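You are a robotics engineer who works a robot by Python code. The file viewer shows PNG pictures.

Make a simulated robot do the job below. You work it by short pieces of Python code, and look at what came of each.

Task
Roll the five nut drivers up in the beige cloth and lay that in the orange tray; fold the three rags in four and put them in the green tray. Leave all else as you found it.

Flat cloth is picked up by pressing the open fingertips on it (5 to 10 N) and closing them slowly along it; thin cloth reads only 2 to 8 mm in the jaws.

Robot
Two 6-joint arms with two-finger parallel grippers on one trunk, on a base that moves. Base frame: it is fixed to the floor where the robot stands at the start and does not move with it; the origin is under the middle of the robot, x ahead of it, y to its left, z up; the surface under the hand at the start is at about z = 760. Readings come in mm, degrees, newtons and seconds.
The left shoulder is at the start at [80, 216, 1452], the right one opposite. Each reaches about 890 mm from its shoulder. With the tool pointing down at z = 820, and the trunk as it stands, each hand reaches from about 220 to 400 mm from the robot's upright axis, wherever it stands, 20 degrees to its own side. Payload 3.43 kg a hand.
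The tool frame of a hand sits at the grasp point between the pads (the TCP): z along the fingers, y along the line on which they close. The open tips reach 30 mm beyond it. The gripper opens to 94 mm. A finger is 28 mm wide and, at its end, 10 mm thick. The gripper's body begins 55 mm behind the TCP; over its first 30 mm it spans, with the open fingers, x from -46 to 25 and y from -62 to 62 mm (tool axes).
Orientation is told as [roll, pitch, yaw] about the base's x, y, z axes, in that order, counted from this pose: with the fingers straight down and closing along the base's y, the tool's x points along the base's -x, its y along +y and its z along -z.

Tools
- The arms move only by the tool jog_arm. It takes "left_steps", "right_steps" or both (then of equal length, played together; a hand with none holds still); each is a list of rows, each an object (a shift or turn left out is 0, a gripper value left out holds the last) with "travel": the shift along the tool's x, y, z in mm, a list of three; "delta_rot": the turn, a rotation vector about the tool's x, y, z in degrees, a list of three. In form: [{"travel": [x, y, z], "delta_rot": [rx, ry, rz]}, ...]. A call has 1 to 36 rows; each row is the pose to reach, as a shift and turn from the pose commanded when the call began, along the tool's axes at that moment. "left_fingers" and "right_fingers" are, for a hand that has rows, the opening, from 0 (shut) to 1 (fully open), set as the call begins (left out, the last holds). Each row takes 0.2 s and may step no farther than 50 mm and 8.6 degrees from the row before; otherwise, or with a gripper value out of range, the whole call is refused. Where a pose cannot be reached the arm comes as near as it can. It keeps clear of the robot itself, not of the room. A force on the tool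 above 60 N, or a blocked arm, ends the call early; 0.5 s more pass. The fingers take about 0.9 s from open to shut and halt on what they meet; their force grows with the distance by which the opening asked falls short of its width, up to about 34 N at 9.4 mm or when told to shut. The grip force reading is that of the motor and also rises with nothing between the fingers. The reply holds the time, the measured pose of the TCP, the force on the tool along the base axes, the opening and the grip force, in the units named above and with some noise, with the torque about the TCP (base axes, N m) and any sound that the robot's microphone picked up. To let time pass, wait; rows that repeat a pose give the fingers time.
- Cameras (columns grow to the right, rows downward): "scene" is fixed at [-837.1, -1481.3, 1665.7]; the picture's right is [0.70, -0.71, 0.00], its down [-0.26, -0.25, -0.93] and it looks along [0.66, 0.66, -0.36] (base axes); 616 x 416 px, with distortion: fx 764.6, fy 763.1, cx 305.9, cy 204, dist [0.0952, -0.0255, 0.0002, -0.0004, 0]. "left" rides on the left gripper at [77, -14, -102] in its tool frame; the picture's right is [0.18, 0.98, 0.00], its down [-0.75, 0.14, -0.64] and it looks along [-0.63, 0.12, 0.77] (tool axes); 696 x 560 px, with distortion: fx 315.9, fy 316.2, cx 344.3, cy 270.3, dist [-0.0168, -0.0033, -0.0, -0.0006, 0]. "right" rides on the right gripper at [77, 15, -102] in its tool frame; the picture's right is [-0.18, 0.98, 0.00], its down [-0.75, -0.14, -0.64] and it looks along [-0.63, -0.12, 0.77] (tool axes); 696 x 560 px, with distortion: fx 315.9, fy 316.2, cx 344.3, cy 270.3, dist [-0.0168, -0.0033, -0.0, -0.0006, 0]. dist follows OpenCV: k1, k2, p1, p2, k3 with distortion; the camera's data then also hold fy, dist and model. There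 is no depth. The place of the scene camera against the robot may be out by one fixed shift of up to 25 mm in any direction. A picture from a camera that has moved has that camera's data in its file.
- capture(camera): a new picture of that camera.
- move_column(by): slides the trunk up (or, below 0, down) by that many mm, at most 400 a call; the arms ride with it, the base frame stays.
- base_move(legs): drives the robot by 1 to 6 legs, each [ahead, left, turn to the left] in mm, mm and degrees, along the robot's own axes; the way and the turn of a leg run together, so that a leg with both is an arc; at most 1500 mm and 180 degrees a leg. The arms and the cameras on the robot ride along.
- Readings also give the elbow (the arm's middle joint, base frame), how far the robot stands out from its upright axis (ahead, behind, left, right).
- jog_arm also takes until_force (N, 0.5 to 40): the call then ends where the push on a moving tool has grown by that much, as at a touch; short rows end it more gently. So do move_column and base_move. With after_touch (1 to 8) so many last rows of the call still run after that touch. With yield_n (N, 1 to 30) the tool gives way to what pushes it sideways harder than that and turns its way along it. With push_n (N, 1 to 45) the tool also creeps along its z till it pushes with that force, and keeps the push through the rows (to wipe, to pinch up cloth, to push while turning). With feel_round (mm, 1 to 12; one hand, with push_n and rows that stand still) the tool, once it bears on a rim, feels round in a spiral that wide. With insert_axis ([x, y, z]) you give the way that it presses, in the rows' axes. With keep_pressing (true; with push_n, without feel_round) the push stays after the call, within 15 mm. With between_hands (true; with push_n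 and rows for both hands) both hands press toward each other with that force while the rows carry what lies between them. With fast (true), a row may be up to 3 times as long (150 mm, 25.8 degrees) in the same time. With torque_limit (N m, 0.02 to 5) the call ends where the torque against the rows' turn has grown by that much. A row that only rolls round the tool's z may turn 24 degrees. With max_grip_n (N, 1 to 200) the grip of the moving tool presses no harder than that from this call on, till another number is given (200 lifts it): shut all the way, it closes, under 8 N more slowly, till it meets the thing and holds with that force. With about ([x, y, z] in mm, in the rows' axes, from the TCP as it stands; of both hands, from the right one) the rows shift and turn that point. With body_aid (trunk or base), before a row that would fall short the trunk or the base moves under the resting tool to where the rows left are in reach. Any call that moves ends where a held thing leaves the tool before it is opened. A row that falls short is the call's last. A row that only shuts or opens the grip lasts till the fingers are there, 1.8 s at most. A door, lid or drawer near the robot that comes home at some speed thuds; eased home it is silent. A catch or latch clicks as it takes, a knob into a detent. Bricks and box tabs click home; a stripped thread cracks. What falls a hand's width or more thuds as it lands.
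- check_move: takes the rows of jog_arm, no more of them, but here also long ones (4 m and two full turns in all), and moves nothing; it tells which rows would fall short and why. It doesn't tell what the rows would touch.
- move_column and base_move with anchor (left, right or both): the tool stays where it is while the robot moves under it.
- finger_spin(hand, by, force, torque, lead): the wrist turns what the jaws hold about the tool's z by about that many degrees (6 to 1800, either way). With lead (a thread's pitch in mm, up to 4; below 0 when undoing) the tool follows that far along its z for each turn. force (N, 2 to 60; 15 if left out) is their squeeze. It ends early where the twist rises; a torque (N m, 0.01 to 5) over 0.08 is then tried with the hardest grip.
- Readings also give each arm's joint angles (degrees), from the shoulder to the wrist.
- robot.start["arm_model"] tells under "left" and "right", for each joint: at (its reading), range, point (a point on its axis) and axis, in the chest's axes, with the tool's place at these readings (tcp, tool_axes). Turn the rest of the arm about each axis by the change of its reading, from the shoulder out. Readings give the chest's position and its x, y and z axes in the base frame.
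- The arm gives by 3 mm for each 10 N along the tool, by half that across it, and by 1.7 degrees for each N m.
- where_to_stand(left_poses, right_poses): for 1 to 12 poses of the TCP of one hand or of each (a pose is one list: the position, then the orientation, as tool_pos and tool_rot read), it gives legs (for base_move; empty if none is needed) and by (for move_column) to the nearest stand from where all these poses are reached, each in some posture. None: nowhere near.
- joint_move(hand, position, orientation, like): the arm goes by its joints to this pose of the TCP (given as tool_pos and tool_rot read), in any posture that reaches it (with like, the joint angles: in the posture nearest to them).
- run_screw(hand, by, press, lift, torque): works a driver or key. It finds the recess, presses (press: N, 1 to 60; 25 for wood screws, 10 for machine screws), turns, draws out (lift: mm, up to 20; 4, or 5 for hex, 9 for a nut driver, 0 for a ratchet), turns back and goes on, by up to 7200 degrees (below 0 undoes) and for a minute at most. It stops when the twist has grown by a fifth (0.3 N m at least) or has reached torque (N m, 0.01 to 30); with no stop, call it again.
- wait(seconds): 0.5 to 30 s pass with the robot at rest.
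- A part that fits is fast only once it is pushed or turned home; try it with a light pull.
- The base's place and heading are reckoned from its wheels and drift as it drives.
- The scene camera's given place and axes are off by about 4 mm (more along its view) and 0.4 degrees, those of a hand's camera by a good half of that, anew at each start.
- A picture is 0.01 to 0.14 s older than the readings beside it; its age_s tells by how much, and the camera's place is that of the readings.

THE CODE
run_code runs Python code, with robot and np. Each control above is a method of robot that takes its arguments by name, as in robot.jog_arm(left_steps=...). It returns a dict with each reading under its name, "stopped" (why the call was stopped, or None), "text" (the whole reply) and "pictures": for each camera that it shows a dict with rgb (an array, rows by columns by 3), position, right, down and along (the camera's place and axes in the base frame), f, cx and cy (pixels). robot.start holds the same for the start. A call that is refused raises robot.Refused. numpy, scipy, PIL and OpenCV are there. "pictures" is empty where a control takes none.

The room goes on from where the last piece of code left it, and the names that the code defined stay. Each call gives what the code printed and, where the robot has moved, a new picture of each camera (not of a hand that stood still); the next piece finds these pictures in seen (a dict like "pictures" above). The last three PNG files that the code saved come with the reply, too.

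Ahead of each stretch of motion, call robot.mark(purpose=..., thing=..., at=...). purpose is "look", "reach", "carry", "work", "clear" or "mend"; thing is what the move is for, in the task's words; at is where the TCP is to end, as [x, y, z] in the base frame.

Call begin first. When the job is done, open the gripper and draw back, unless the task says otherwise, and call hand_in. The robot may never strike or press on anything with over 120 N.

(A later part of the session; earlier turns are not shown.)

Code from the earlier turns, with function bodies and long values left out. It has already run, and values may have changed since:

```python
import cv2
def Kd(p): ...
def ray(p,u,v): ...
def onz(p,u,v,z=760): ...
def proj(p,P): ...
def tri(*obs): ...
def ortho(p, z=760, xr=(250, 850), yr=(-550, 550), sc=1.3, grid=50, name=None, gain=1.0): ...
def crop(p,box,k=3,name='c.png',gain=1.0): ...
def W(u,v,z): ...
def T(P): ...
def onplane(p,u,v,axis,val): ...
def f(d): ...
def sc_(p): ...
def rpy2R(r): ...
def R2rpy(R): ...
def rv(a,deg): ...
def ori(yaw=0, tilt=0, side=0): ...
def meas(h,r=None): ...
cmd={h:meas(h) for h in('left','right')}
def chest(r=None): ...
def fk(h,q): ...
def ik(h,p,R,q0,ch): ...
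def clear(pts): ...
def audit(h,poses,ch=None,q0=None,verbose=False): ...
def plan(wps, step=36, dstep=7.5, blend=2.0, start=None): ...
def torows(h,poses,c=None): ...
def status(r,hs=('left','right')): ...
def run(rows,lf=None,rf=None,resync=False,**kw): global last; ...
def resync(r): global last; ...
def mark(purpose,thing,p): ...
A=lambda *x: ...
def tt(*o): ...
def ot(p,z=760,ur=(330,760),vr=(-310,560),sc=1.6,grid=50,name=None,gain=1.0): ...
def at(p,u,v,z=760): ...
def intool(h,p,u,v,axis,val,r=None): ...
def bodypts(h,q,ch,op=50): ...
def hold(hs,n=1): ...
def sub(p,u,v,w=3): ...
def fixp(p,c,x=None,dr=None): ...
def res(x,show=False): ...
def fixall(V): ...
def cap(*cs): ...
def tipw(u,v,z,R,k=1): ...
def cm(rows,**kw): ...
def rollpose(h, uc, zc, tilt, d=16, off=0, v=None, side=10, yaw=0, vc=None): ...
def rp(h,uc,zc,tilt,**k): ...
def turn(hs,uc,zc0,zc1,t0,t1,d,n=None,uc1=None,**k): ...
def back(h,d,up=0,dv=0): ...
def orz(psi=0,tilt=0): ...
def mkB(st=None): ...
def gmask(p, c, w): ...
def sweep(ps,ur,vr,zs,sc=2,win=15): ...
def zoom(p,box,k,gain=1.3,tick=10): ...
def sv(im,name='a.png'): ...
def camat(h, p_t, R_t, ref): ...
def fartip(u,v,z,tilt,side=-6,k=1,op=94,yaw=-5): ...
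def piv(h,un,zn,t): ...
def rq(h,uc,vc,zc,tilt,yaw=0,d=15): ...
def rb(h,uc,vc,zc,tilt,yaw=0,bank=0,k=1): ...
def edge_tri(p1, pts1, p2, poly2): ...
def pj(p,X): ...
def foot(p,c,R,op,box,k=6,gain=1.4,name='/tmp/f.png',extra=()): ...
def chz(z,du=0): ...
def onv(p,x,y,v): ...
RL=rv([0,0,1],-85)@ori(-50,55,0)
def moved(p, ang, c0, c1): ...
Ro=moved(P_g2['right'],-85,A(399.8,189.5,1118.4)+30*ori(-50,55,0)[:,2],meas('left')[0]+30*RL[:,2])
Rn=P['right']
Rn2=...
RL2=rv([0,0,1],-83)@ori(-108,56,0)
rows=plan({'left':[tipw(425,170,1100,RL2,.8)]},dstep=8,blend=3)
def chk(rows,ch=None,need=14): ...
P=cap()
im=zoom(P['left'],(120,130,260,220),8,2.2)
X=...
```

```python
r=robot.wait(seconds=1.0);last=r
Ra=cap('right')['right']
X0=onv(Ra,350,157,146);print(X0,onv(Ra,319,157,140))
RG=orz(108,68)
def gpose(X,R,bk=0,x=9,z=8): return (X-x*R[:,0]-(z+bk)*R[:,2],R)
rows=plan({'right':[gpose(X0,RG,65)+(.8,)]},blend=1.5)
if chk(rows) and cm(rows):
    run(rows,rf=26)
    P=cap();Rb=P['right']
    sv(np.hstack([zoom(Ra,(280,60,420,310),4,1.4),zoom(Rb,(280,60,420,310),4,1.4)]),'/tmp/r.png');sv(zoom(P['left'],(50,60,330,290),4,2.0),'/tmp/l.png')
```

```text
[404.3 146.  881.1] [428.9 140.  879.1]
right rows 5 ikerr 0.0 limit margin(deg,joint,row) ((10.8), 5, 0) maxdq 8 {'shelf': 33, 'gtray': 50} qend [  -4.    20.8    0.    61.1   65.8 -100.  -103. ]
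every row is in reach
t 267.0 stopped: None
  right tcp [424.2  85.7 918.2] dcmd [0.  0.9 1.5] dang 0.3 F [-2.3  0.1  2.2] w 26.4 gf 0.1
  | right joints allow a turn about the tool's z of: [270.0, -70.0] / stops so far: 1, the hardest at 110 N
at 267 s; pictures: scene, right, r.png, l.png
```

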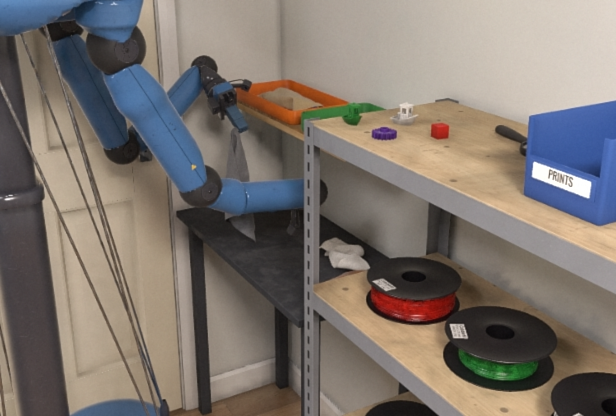

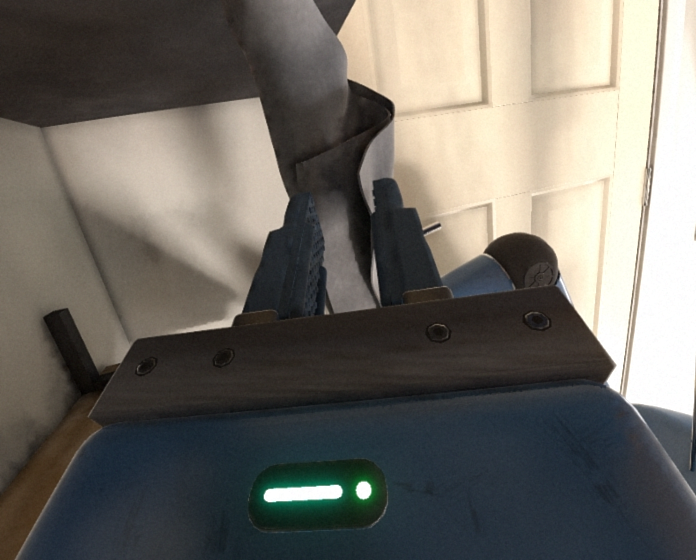

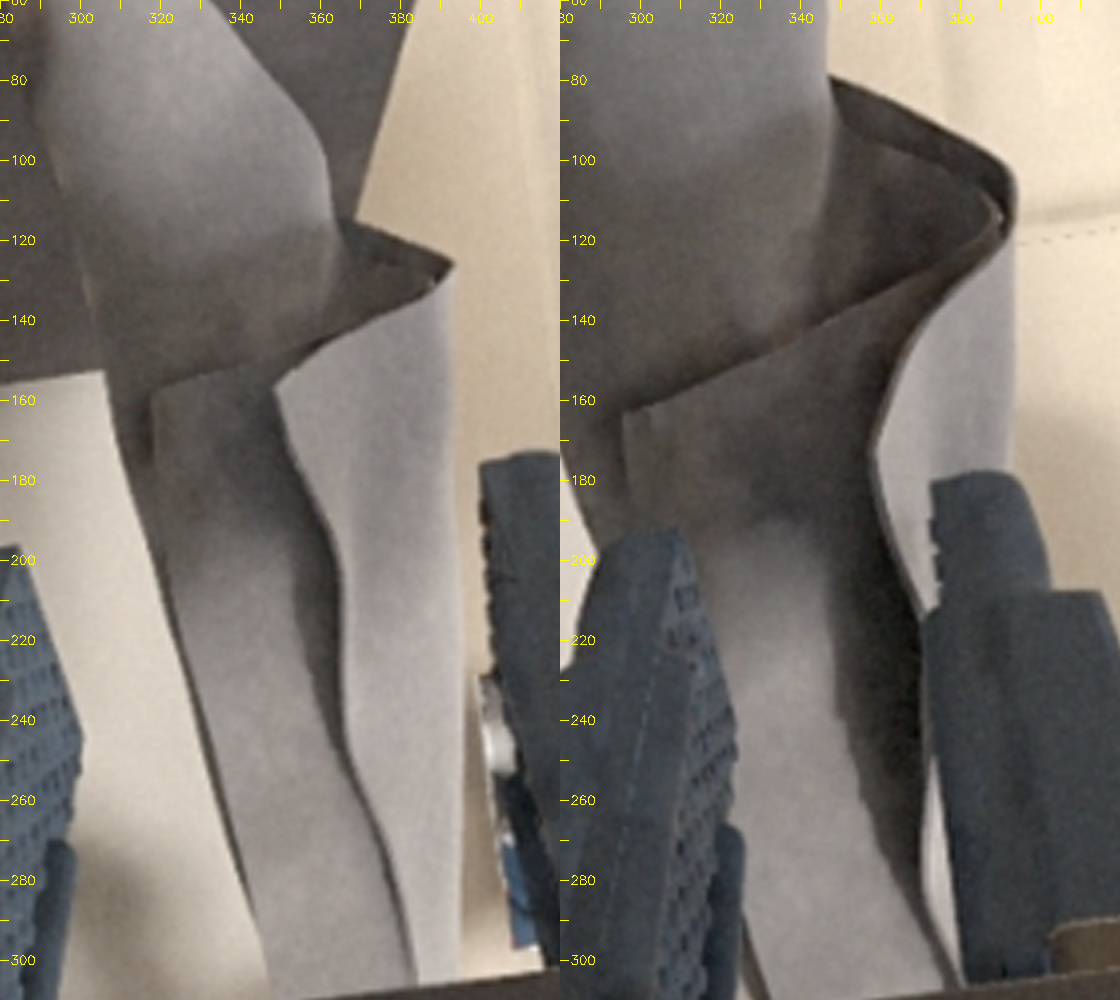

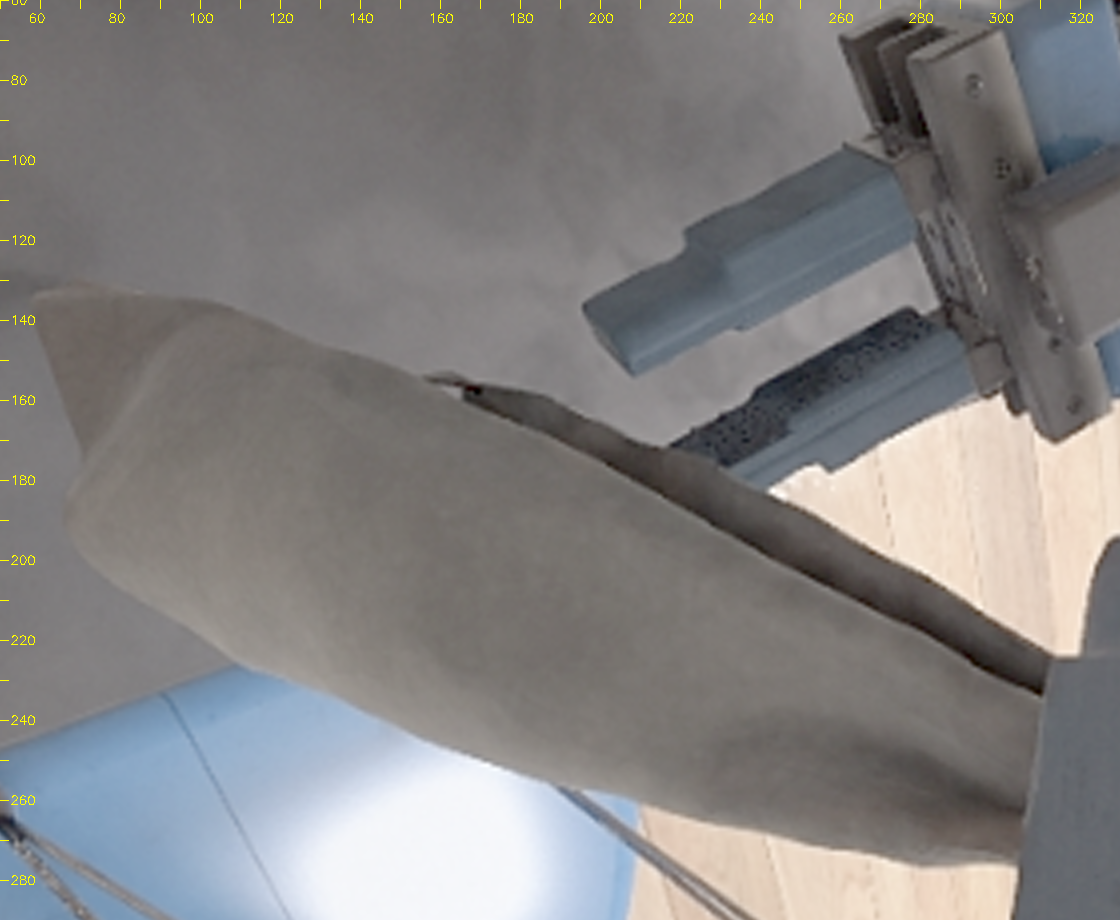

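```python
def intool(h,X):
    p,R=meas(h);return np.round(R.T@(X-p),1)
X,e=tt((Ra,348.5,157),(Rb,358,172));print('corner',X,e,intool('right',X))
X2,e=tt((Ra,318,158),(Rb,295.5,163));print('second',X2,e,intool('right',X2))
X3,e=tt((Ra,393.5,126),(Rb,394,108));print('fold end',X3,e,intool('right',X3))
for Y,e in edge_tri(Ra,[(352,170),(358,183),(364,197),(366,230)],Rb,[(358,172),(360,188),(364,201),(370,216),(370,280),(379,303)]): print('up',Y,e,intool('right',Y))
for Y,e in edge_tri(Ra,[(354,151),(361,145.5),(374,139)],Rb,[(358,172),(360,160),(366,146),(374,135),(391,120)]): print('side',Y,e,intool('right',Y))
print(pj(P['left'],X),pj(P['left'],X2))
```

```text
corner [407.5 111.9 889.5] [1.1, 1.6] [15.5  7.8 38.6]
second [430.5 144.6 878.9] [0.9, 1.4] [ 16.5 -24.2  64.8]
fold end [362.4 164.  856.4] [0.9, 1.2] [ 22.5  34.5 109.9]
up [407.1 110.4 899.4] 0.1 [ 6.7  8.6 33.7]
up [403.7 116.6 907.7] 0.0 [-3.6  9.9 37.1]
up [399.6 129.  916.5] 0.2 [-16.6   9.9  45.9]
up [400.9 136.8 941.1] 0.1 [-42.    6.1  43.3]
side [402.9 119.5 884.3] 0.0 [17.1  9.8 48.6]
side [396.2 128.9 878.4] 0.1 [18.4 13.2 60.9]
side [383.6 143.  870.8] 0.3 [19.  20.8 79.9]
[[203.3 172.1]] [[157.1 155.4]]
at 267 s; pictures: none, as the robot has not moved
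```

```python
p,R=cmd['right'];pm=meas('right')[0];off=R.T@(pm-p)
rows={'right':[(p+R@(A(*d)+off),R) for d in[(6,8,3),(7,9,14),(7,9.5,25),(7,9.5,30)]]}
mark('reach','grey rag',rows['right'][-1][0])
run(rows)
run(hold(['right'],4),rf=0,max_grip_n=30)
P=cap()
sv(zoom(P['right'],(230,20,480,310),3,1.4),'/tmp/r.png');sv(zoom(P['left'],(50,60,330,290),4,2.0),'/tmp/l.png')
```

```text
t 268.1 stopped: None
  right tcp [408.2 107.4 901.3] dcmd [0.9 0.7 0.8] dang 0.2 F [-4.5 -1.9  1.7] w 26.4 gf 0.0
  | right joints allow a turn about the tool's z of: [270.0, -60.0] / stops so far: 1, the hardest at 110 N
t 269.9 stopped: None
  right tcp [408.6 107.6 901.6] dcmd [1.2 0.9 1.1] dang 0.2 F [-2.4 -1.6  2.8] w 2.0 gf 33.8
  | right joints allow a turn about the tool's z of: [270.0, -60.0] / stops so far: 1, the hardest at 110 N
at 270 s; pictures: scene, right, r.png, l.png
```

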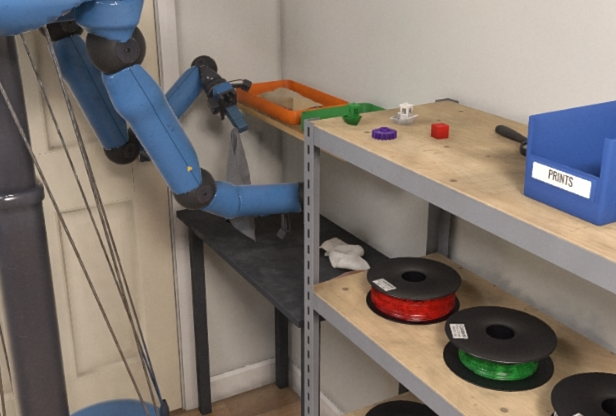

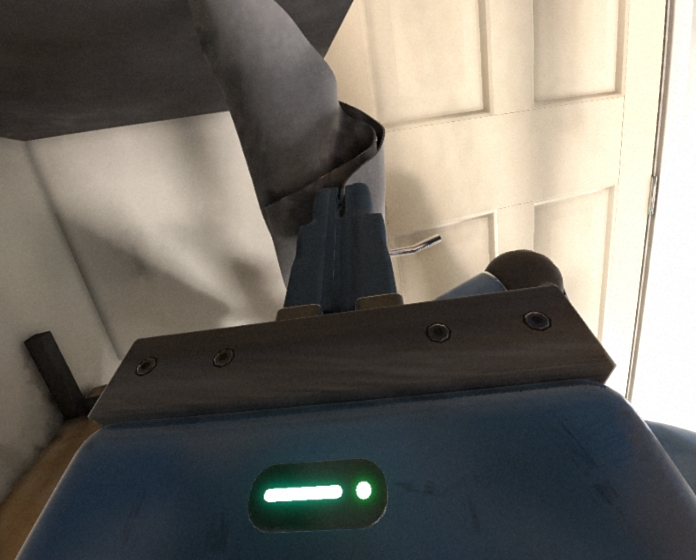

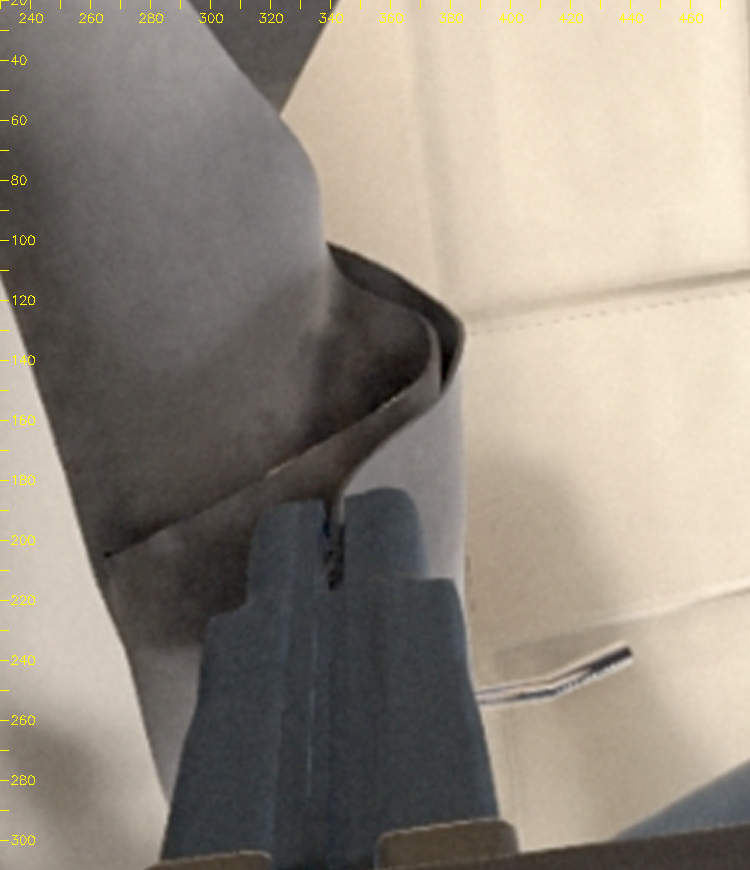

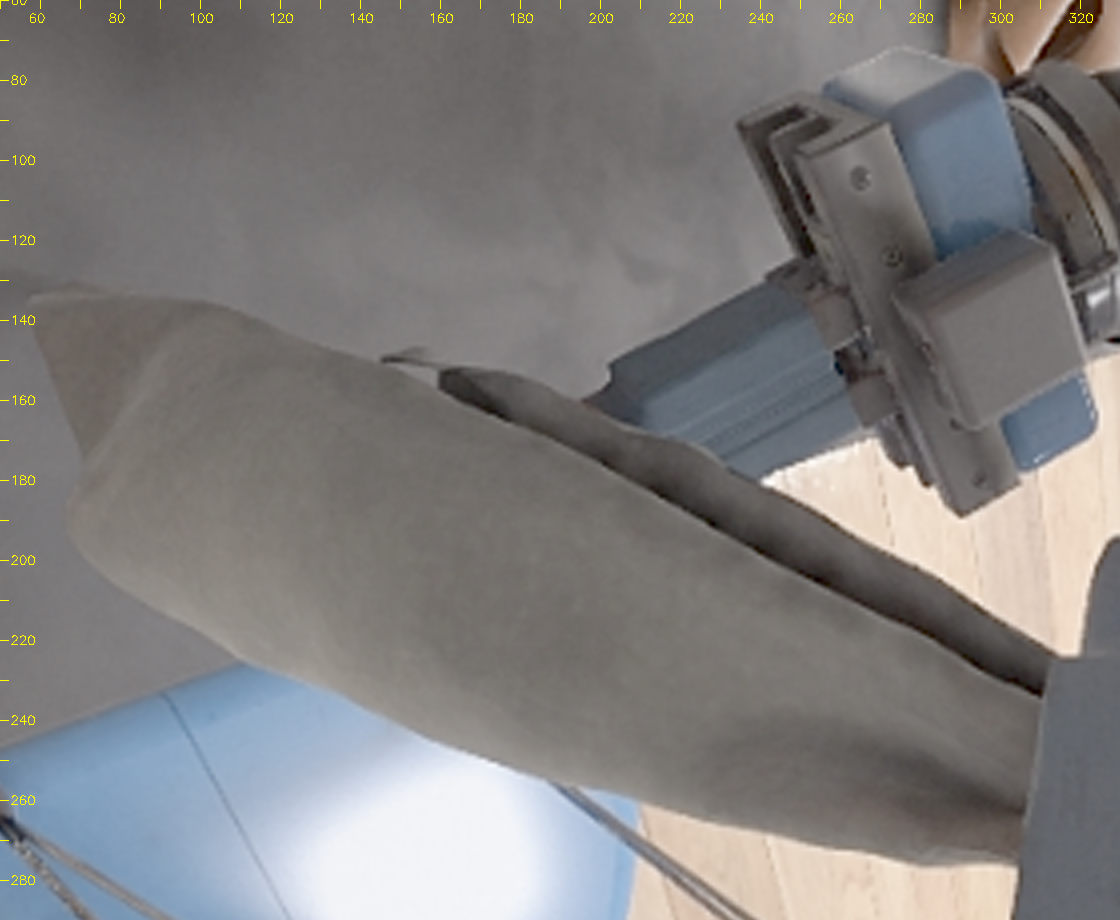

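```python
def tip(h,m=True):
    p,R=meas(h) if m else cmd[h][:2];return p+30*R[:,2]
wp={'left':[tipw(395,215,1075,rv([0,0,1],-50)@ori(-120,58,0)),tipw(385,292,1020,ori(-130,60,0))],
    'right':[tipw(388,110,940,rv([0,0,1],60)@ori(40,64,0)),tipw(385,88,1020,ori(90,60,0))]}
rows=plan(wp,step=36,dstep=8,blend=2.5)
print([round(np.linalg.norm((a[0]+30*a[1][:,2])-(b[0]+30*b[1][:,2]))) for a,b in zip(rows['left'],rows['right'])])
if chk(rows,need=9) and cm(rows):
    mark('work','grey rag',rows['right'][-1][0])
    run(rows)
    P=cap();P_g5=P
    sv(zoom(P['scene'],(170,110,330,270),6,1.3),'/tmp/s.png');crop(P['left'],(0,0,696,400),1.6,'/tmp/l.png',1.3);crop(P['right'],(0,0,696,400),1.6,'/tmp/r.png',1.3)
```

```text
[213, 208, 200, 191, 184, 177, 172, 168, 165, 164, 167, 173, 183, 193, 201, 204]
left rows 16 ikerr 0.0 limit margin(deg,joint,row) ((3.6), 5, 0) maxdq 10 {'shelf': 42, 'trays': 15} qend [  -3.9  -28.9    0.   138.6   -4.8  -49.9 -124.8]
right rows 16 ikerr 0.0 limit margin(deg,joint,row) ((19.3), 5, 0) maxdq 16 {} qend [-51.9 -10.5   0.  125.4 -45.  -73.9 -42.3]
every row is in reach
t 273.8 stopped: None
  left tcp [ 359.1  292.  1037. ] dcmd [ 0. -0.  2.] dang 0.3 F [-0.4 -0.   3.4] w 1.7 gf 34.1
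  right tcp [ 359.5   87.9 1036.3] dcmd [ 0.5 -0.1  1.3] dang 0.2 F [ 0.5 -1.1  0.4] w 2.0 gf 34.0
  | left joints allow a turn about the tool's z of: [40.0, -290.0] / right joints allow a turn about the tool's z of: [210.0, -130.0] / stops so far: 1, the hardest at 110 N
at 274 s; pictures: scene, right, left, s.png, l.png, r.png
```

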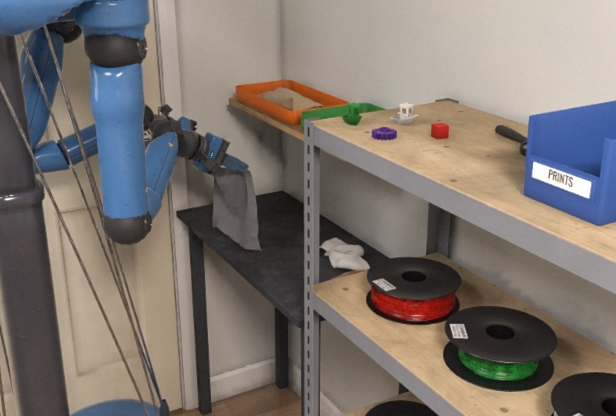

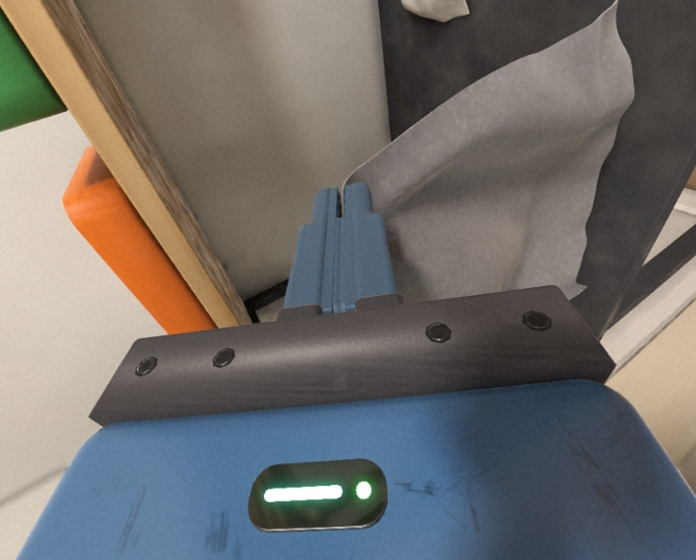

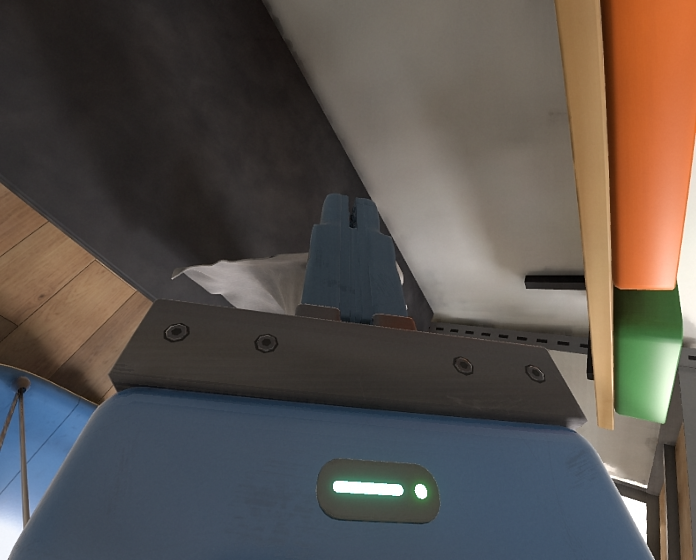

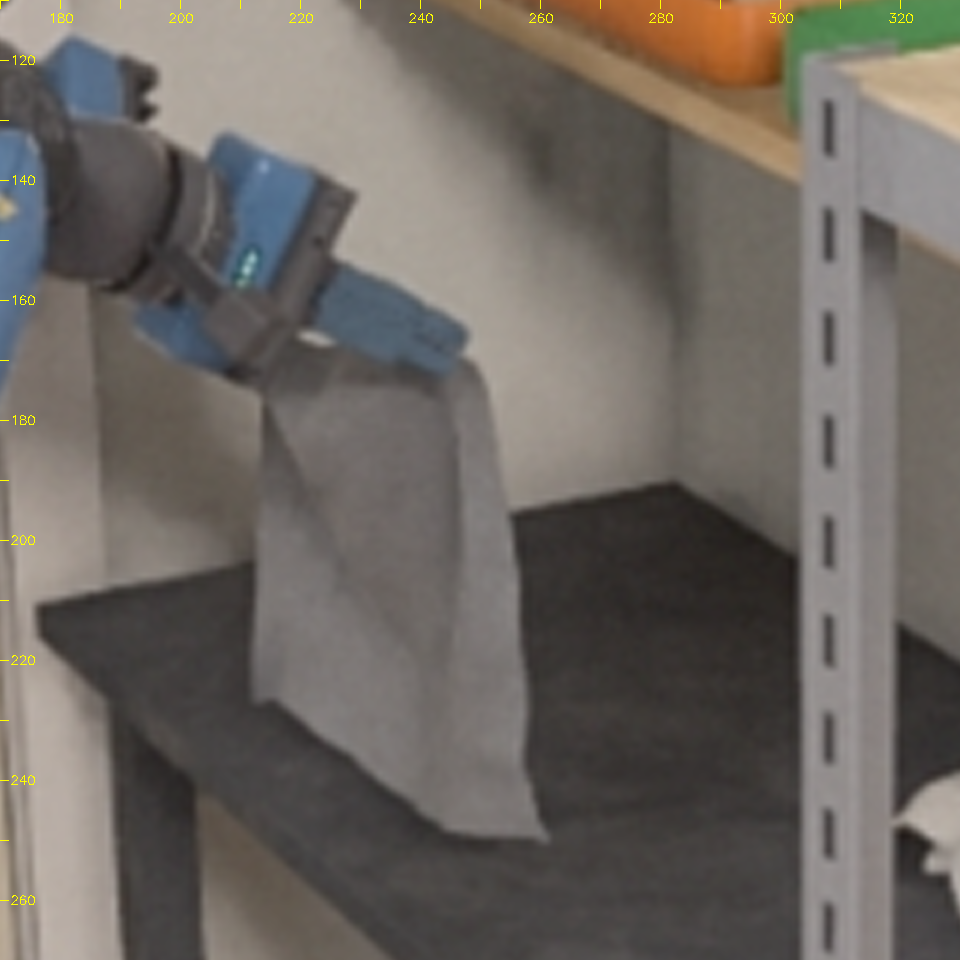

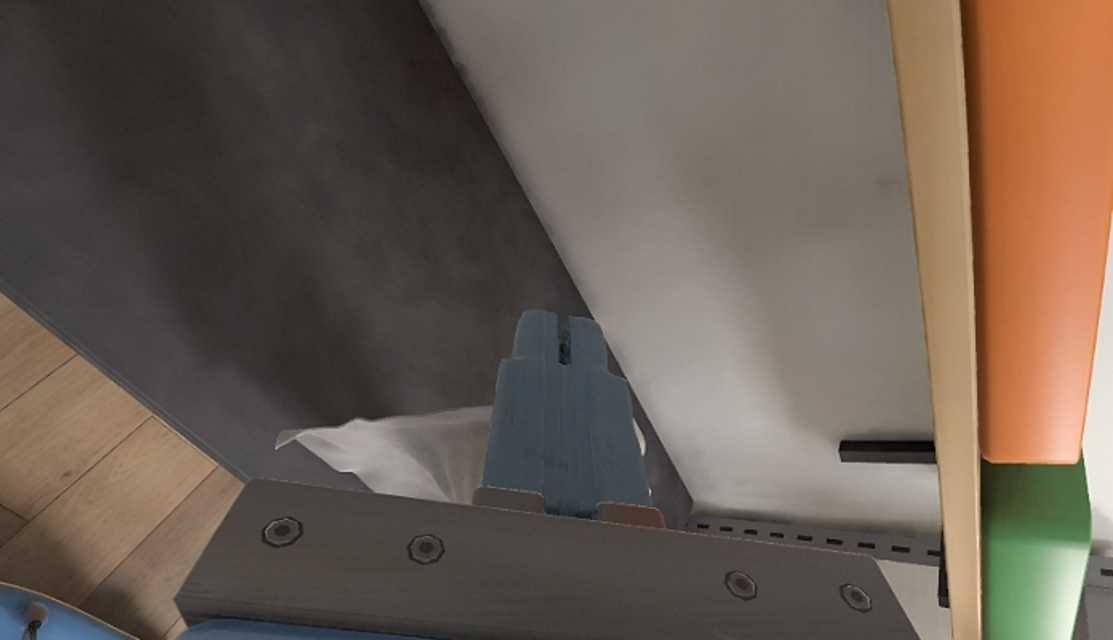

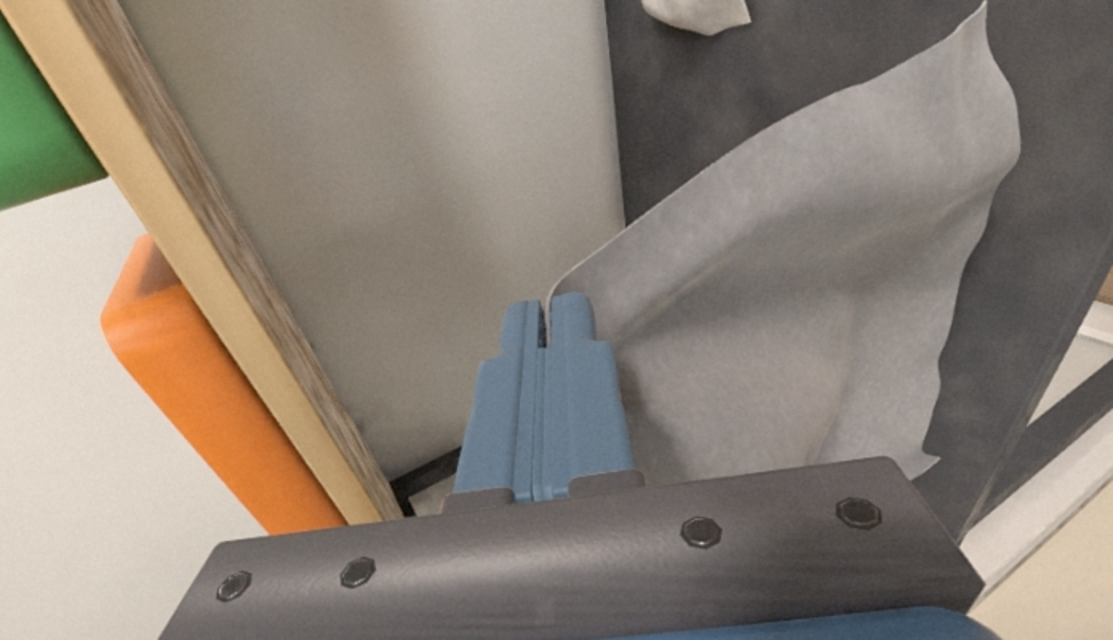

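```python
br=tt((P['right'],617,1),(P['scene'],261.5,250.3));bl=tt((P['right'],587,286),(P['left'],172,279),(P['scene'],212,227))
print(br,bl,np.linalg.norm(br[0]-bl[0]),tip('left'),tip('right'))
```

```text
(array([404. ,  41. , 799.2]), [2.3, 0.5]) (array([363.3, 269.7, 793.4]), [1.5, 1.8, 0.6]) 232.38131155678784 [ 385.1  292.  1022. ] [ 385.5   88.  1021.3]
at 274 s; pictures: none, as the robot has not moved
```

```python
RLf=ori(-135,60,0);RRf=ori(90,60,0)
def both(u,z,vl,vr,k=1,RL=None,RR=None,du=0): return tipw(u+du,vl,z,RLf if RL is None else RL,k),tipw(u-du,vr,z,RRf if RR is None else RR,k)
def mk(ws): return {'left':[w[0] for w in ws],'right':[w[1] for w in ws]}
ws=[both(392,995,299,83,.6),both(430,968,300,84,.6),both(490,922,300,84,.6),both(545,885,300,84,.6),both(572,868,300,84,.6)]
rows=plan(mk(ws),blend=2)
if chk(rows) and cm(rows):
    mark('work','grey rag',rows['right'][-1][0])
    run(rows)
    P=cap();P_g6=P
    sv(zoom(P['scene'],(170,150,330,290),6,1.3),'/tmp/s.png');crop(P['left'],(0,0,696,460),1.6,'/tmp/l.png',1.3);crop(P['right'],(0,0,696,460),1.6,'/tmp/r.png',1.3)
```

```text
left rows 14 ikerr 0.0 limit margin(deg,joint,row) ((9.4), 3, 0) maxdq 5 {} qend [  -0.4    0.5    0.    86.6   -1.3  -27.1 -133.5]
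right rows 14 ikerr 0.0 limit margin(deg,joint,row) ((22.4), 3, 0) maxdq 5 {} qend [-30.8  10.4   0.   74.4 -45.6 -38.1 -34.8]
every row is in reach
t 278.6 stopped: None
  left tcp [546.  300.1 884.9] dcmd [0.  0.1 1.9] dang 0.1 F [0.7 1.  0.7] w 1.7 gf 33.9
  right tcp [546.9  84.5 884.7] dcmd [0.8 0.5 1.7] dang 0.4 F [ 1.1 -1.1  1.2] w 2.0 gf 34.5
  | left joints allow a turn about the tool's z of: [40.0, -300.0] / right joints allow a turn about the tool's z of: [200.0, -130.0] / stops so far: 1, the hardest at 110 N
at 279 s; pictures: scene, right, left, s.png, l.png, r.png
```

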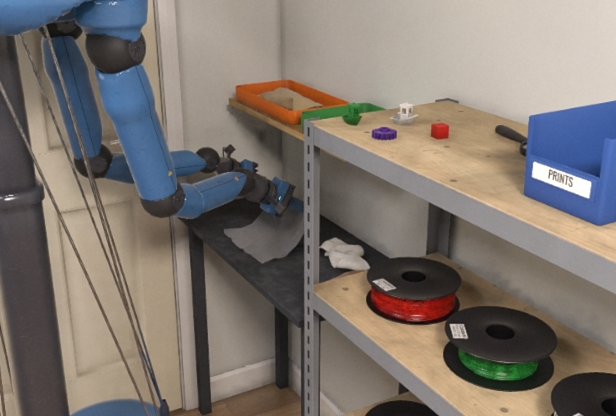

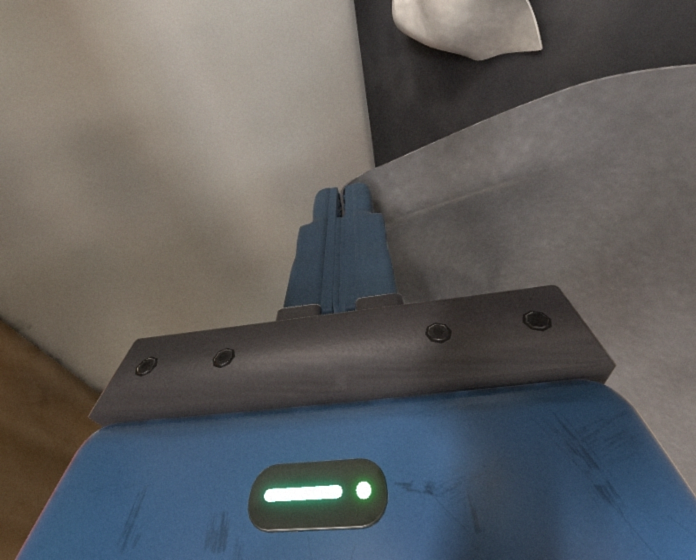

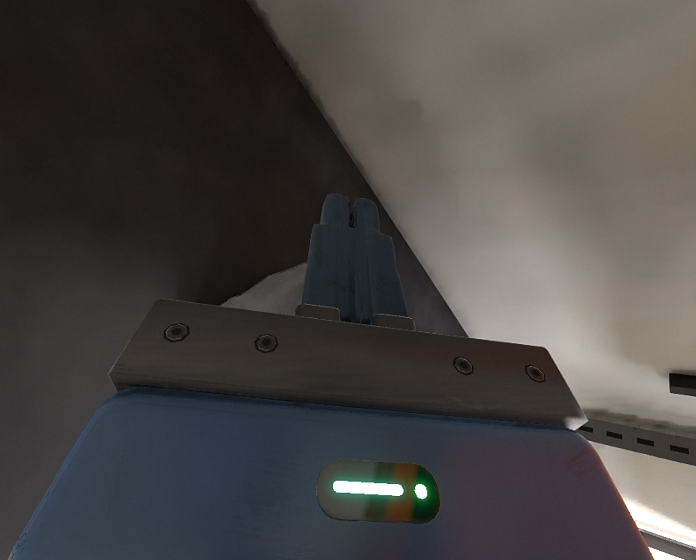

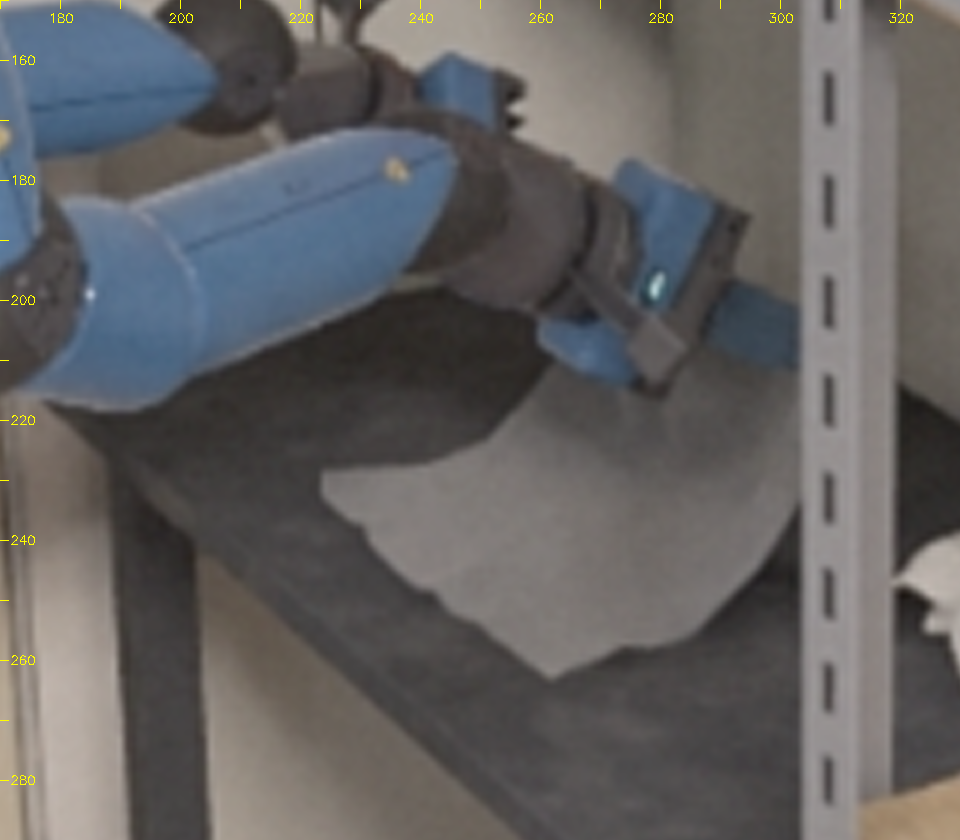

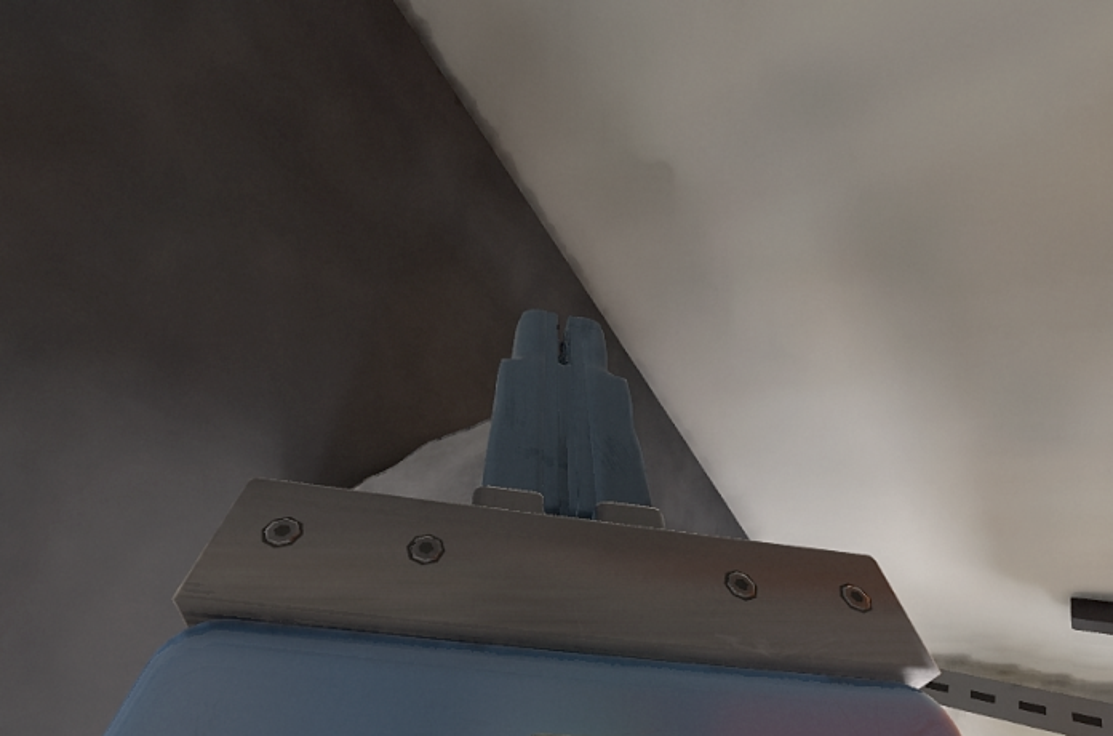

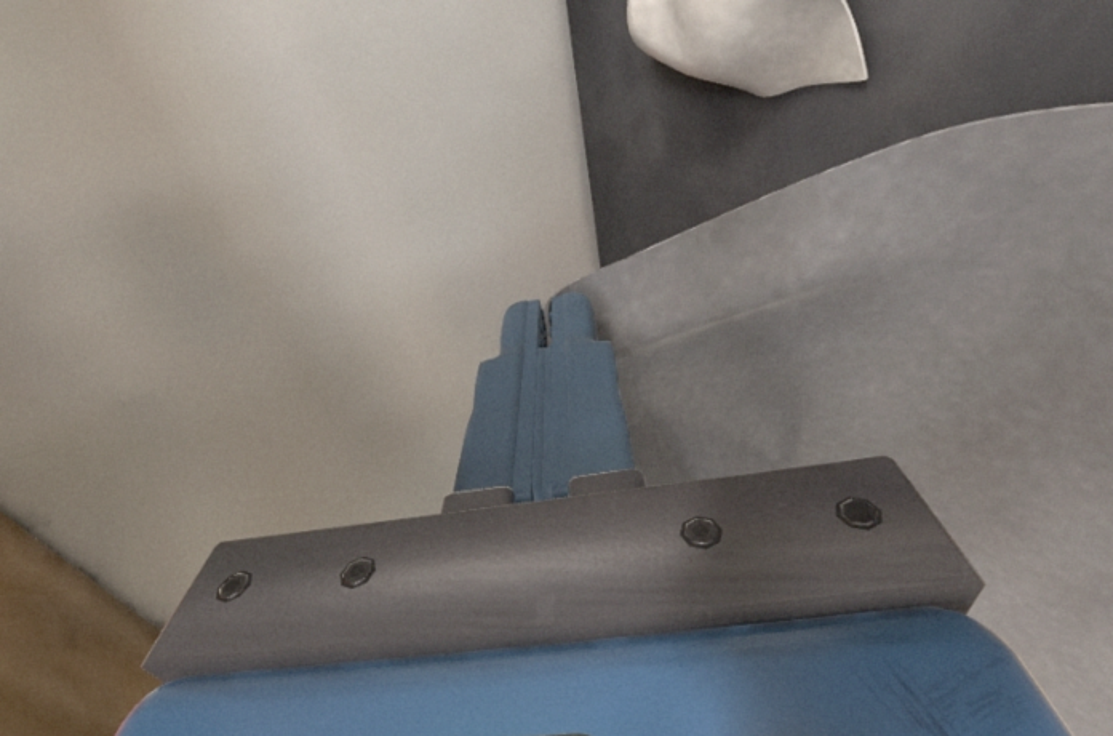

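```python
S=P['scene'];br=at(S,262,263.2,761);bl=at(S,223.5,229,761);print(br,bl,np.linalg.norm(br-bl),[at(S,*q,761) for q in[(240,248),(275,258),(240,227.3)]])
print('right edge',[at(P['right'],*q,762) for q in[(694,65),(650,69)]])
ub=(br[0]+bl[0])/2
ws=[both(ub+135,866,298,82,.7),both(ub+90,845,296,80,.7),both(ub+45,812,294,78,.6)]
rows=plan(mk(ws),blend=2)
if 385<ub<430 and chk(rows) and cm(rows):
    mark('work','grey rag',rows['right'][-1][0])
    run(rows)
    P=cap();P_g7=P
    sv(zoom(P['scene'],(170,150,330,290),6,1.3),'/tmp/s.png');crop(P['left'],(0,0,696,460),1.6,'/tmp/l.png',1.3);crop(P['right'],(0,0,696,460),1.6,'/tmp/r.png',1.3)
```

```text
[406.  41. 761.] [416.1 311.9 761. ] 271.08349142872544 [array([398.3, 161.7, 761. ]), array([452.1,  52.4, 761. ]), array([464.5, 298.8, 761. ])]
right edge [array([501.8,  45.6, 762. ]), array([514.5,  47.5, 762. ])]
left rows 8 ikerr 0.0 limit margin(deg,joint,row) ((38.7), 6, 0) maxdq 3 {'table': 38} qend [  -2.2  -15.3    0.    91.5   -7.6  -16.4 -126.5]
right rows 8 ikerr 0.0 limit margin(deg,joint,row) ((62.6), 1, 7) maxdq 4 {'table': 54} qend [-40.6  -3.4   0.   80.5 -58.8 -41.  -15.8]
every row is in reach
t 281.0 stopped: None
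  left tcp [430.3 294.4 828.7] dcmd [0.2 0.4 1.7] dang 0.1 F [2.3 0.6 2.5] w 1.7 gf 33.7
  right tcp [430.8  78.8 828.2] dcmd [0.7 0.8 1.2] dang 0.4 F [-0.1 -0.5  1.6] w 2.0 gf 33.7
  | left joints allow a turn about the tool's z of: [40.0, -300.0] / right joints allow a turn about the tool's z of: [180.0, -150.0] / stops so far: 1, the hardest at 110 N
at 281 s; pictures: scene, right, left, s.png, l.png, r.png
```

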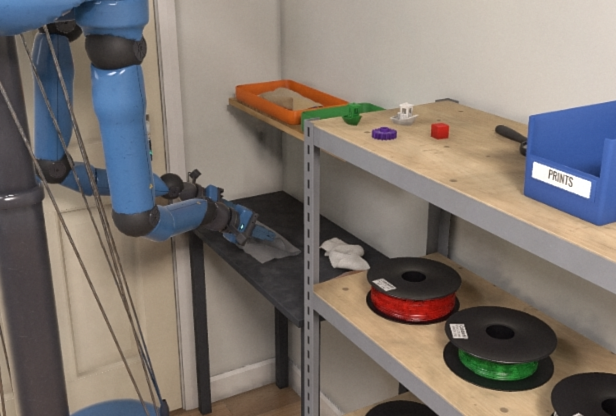

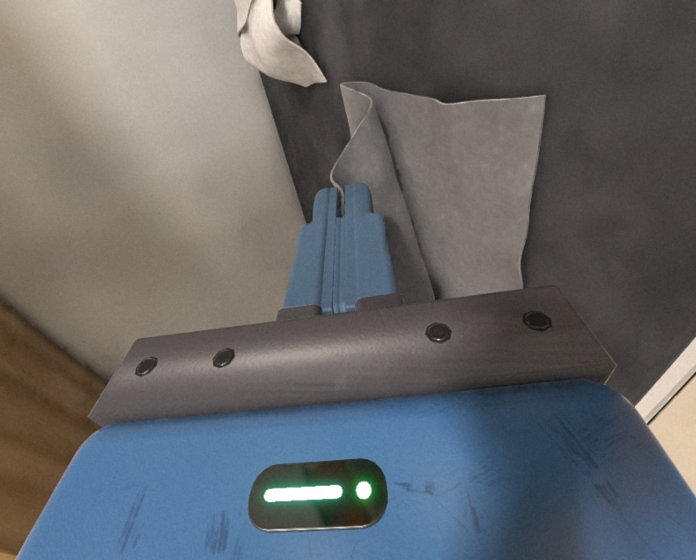

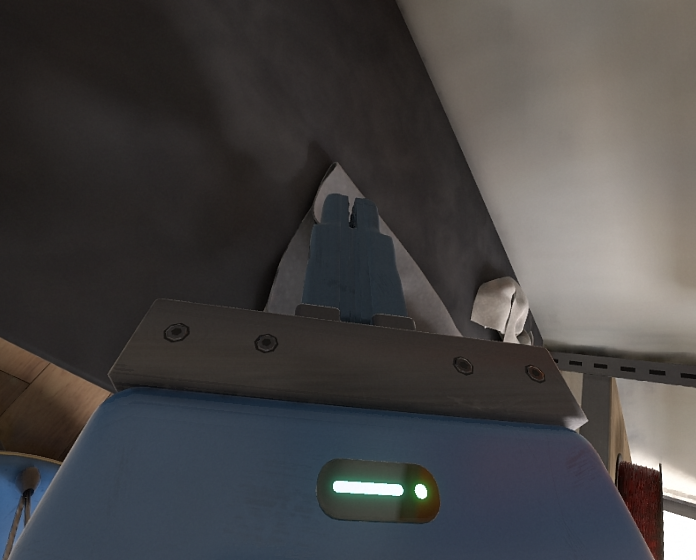

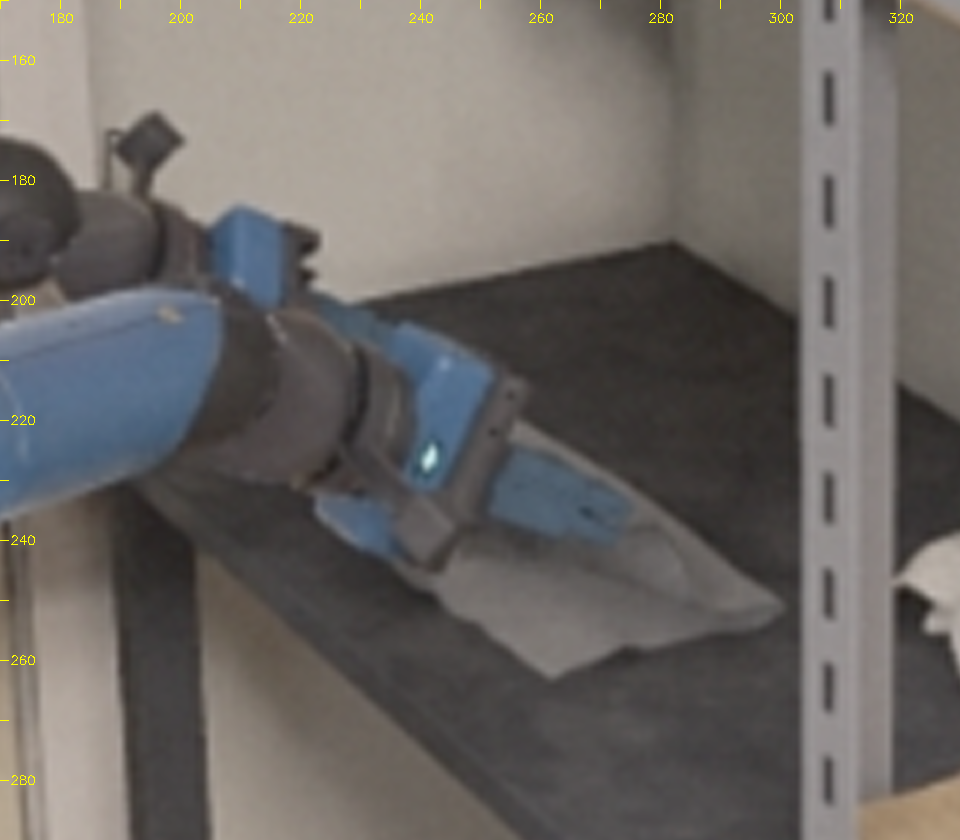

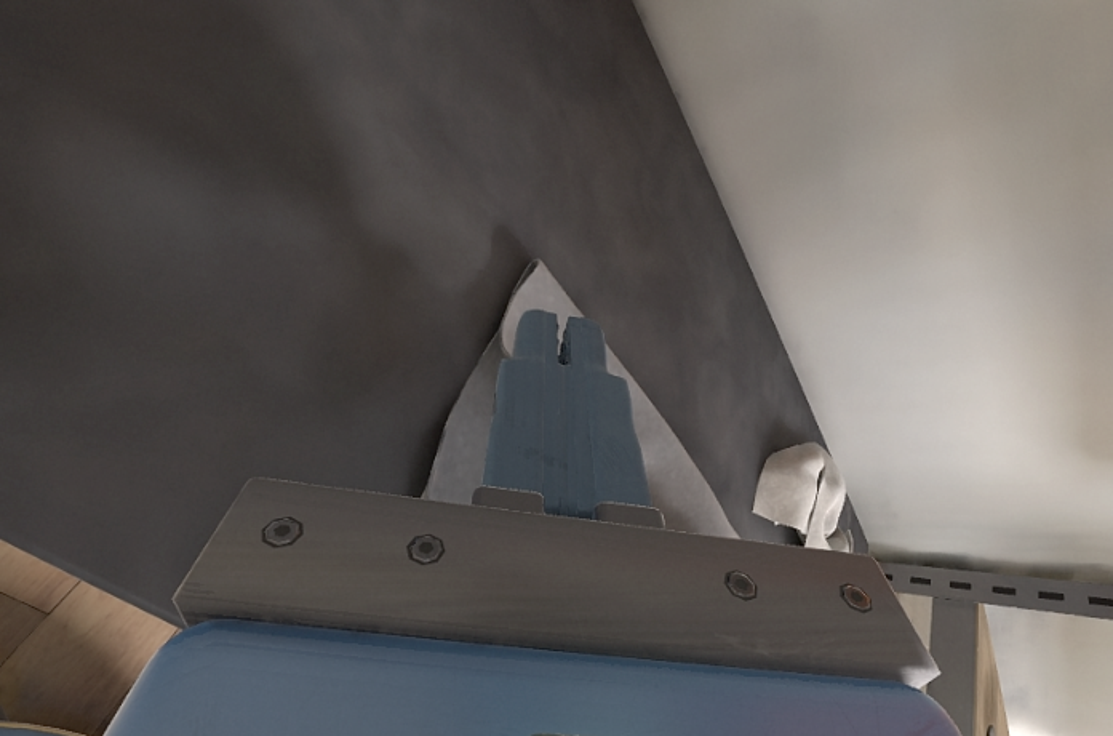

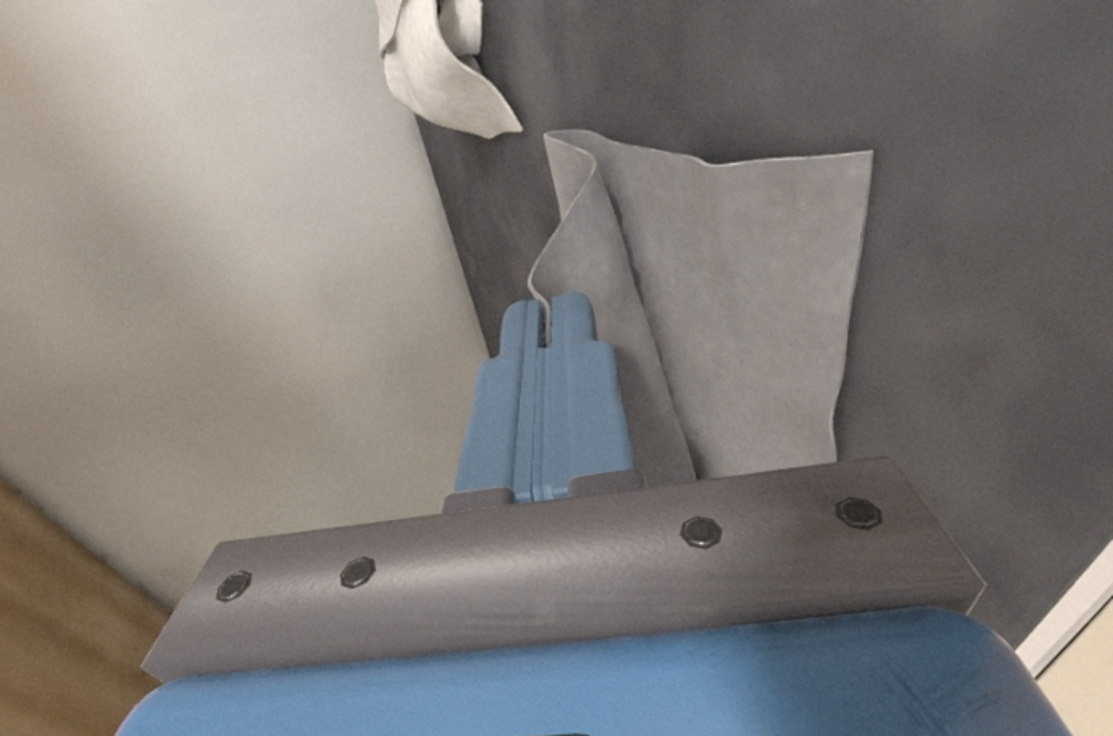

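```python
R_,L_,S=P['right'],P['left'],P['scene']
print('BR',at(R_,545.5,94.5,760.5),tt((R_,545.5,94.5),(S,262,263.2)))
print('bottom edge',[at(R_,*q,760.5) for q in[(537,160),(529,220),(522,286)]])
print('right edge',[at(R_,*q,760.5) for q in[(490,99),(445,103),(400,92)]])
print('fold R',tt((R_,341,84),(S,300.7,251)))
print('left cam edge',[at(L_,*q,761) for q in[(266,310),(277,268),(296,232),(312,205),(333,164)]],'fold',[at(L_,*q,768) for q in[(336,161),(400,243),(460,334)]])
print(tip('left'),tip('right'))
```

```text
BR [403.   36.7 760.5] (array([391.5,  36.5, 761.8]), [34.4, 3.4])
bottom edge [array([401.7,  58.1, 760.5]), array([400.1,  82.8, 760.5]), array([396.8, 117.7, 760.5])]
right edge [array([424.3,  40.1, 760.5]), array([447.7,  43.9, 760.5]), array([479.2,  42. , 760.5])]
fold R (array([503.6,  33.9, 773.4]), [11.1, 2.1])
left cam edge [array([414.6, 277.6, 761. ]), array([438.5, 286.6, 761. ]), array([465.6, 289.6, 761. ]), array([489.3, 291.1, 761. ]), array([527.9, 295.9, 761. ])] fold [array([524.8, 298.3, 768. ]), array([530.5, 208.6, 768. ]), array([526.7,  68.3, 768. ])]
[456.2 294.4 813.7] [456.8  78.9 813.2]
at 281 s; pictures: none, as the robot has not moved
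```

```python
RLe=ori(-135,62,0);RRe=ori(90,52,0)
rows=plan({'left':[tipw(428,276,795,RLe,.5),tipw(413,270,781,RLe,.4)],'right':[tipw(436,55,792,ori(90,55,0),.5),tipw(422,47,777,RRe,.4)]},blend=1)
chk(rows)
mark('work','grey rag',rows['right'][-1][0])
r=run(rows,until_force=8)
P=cap();P_g8=P
sv(zoom(P['scene'],(170,150,330,290),6,1.3),'/tmp/s.png');crop(P['left'],(0,0,696,460),1.6,'/tmp/l.png',1.3);crop(P['right'],(0,0,696,460),1.6,'/tmp/r.png',1.3)
```

```text
left rows 5 ikerr 0.0 limit margin(deg,joint,row) ((46.8), 1, 4) maxdq 16 {'table': 30} qend [ -9.9 -19.2   0.   86.9 -56.1 -10.8 -74.6]
right rows 5 ikerr 0.0 limit margin(deg,joint,row) ((58.0), 1, 4) maxdq 3 {'table': 40} qend [-37.9  -8.    0.   83.6 -47.5 -40.8 -25.1]
t 284.0 stopped: None
  left tcp [386.9 270.1 797.5] dcmd [0.4 0.1 2.4] dang 0.2 F [1.1 2.4 6.5] w 2.0 gf 34.1
  right tcp [398.8  48.2 796. ] dcmd [0.5 1.2 0.5] dang 0.4 F [ 1.4 -1.2  0.9] w 2.0 gf 33.5
  | left joints allow a turn about the tool's z of: [100.0, -250.0] / right joints allow a turn about the tool's z of: [190.0, -140.0] / stops so far: 1, the hardest at 110 N
at 284 s; pictures: scene, right, left, s.png, l.png, r.png
```

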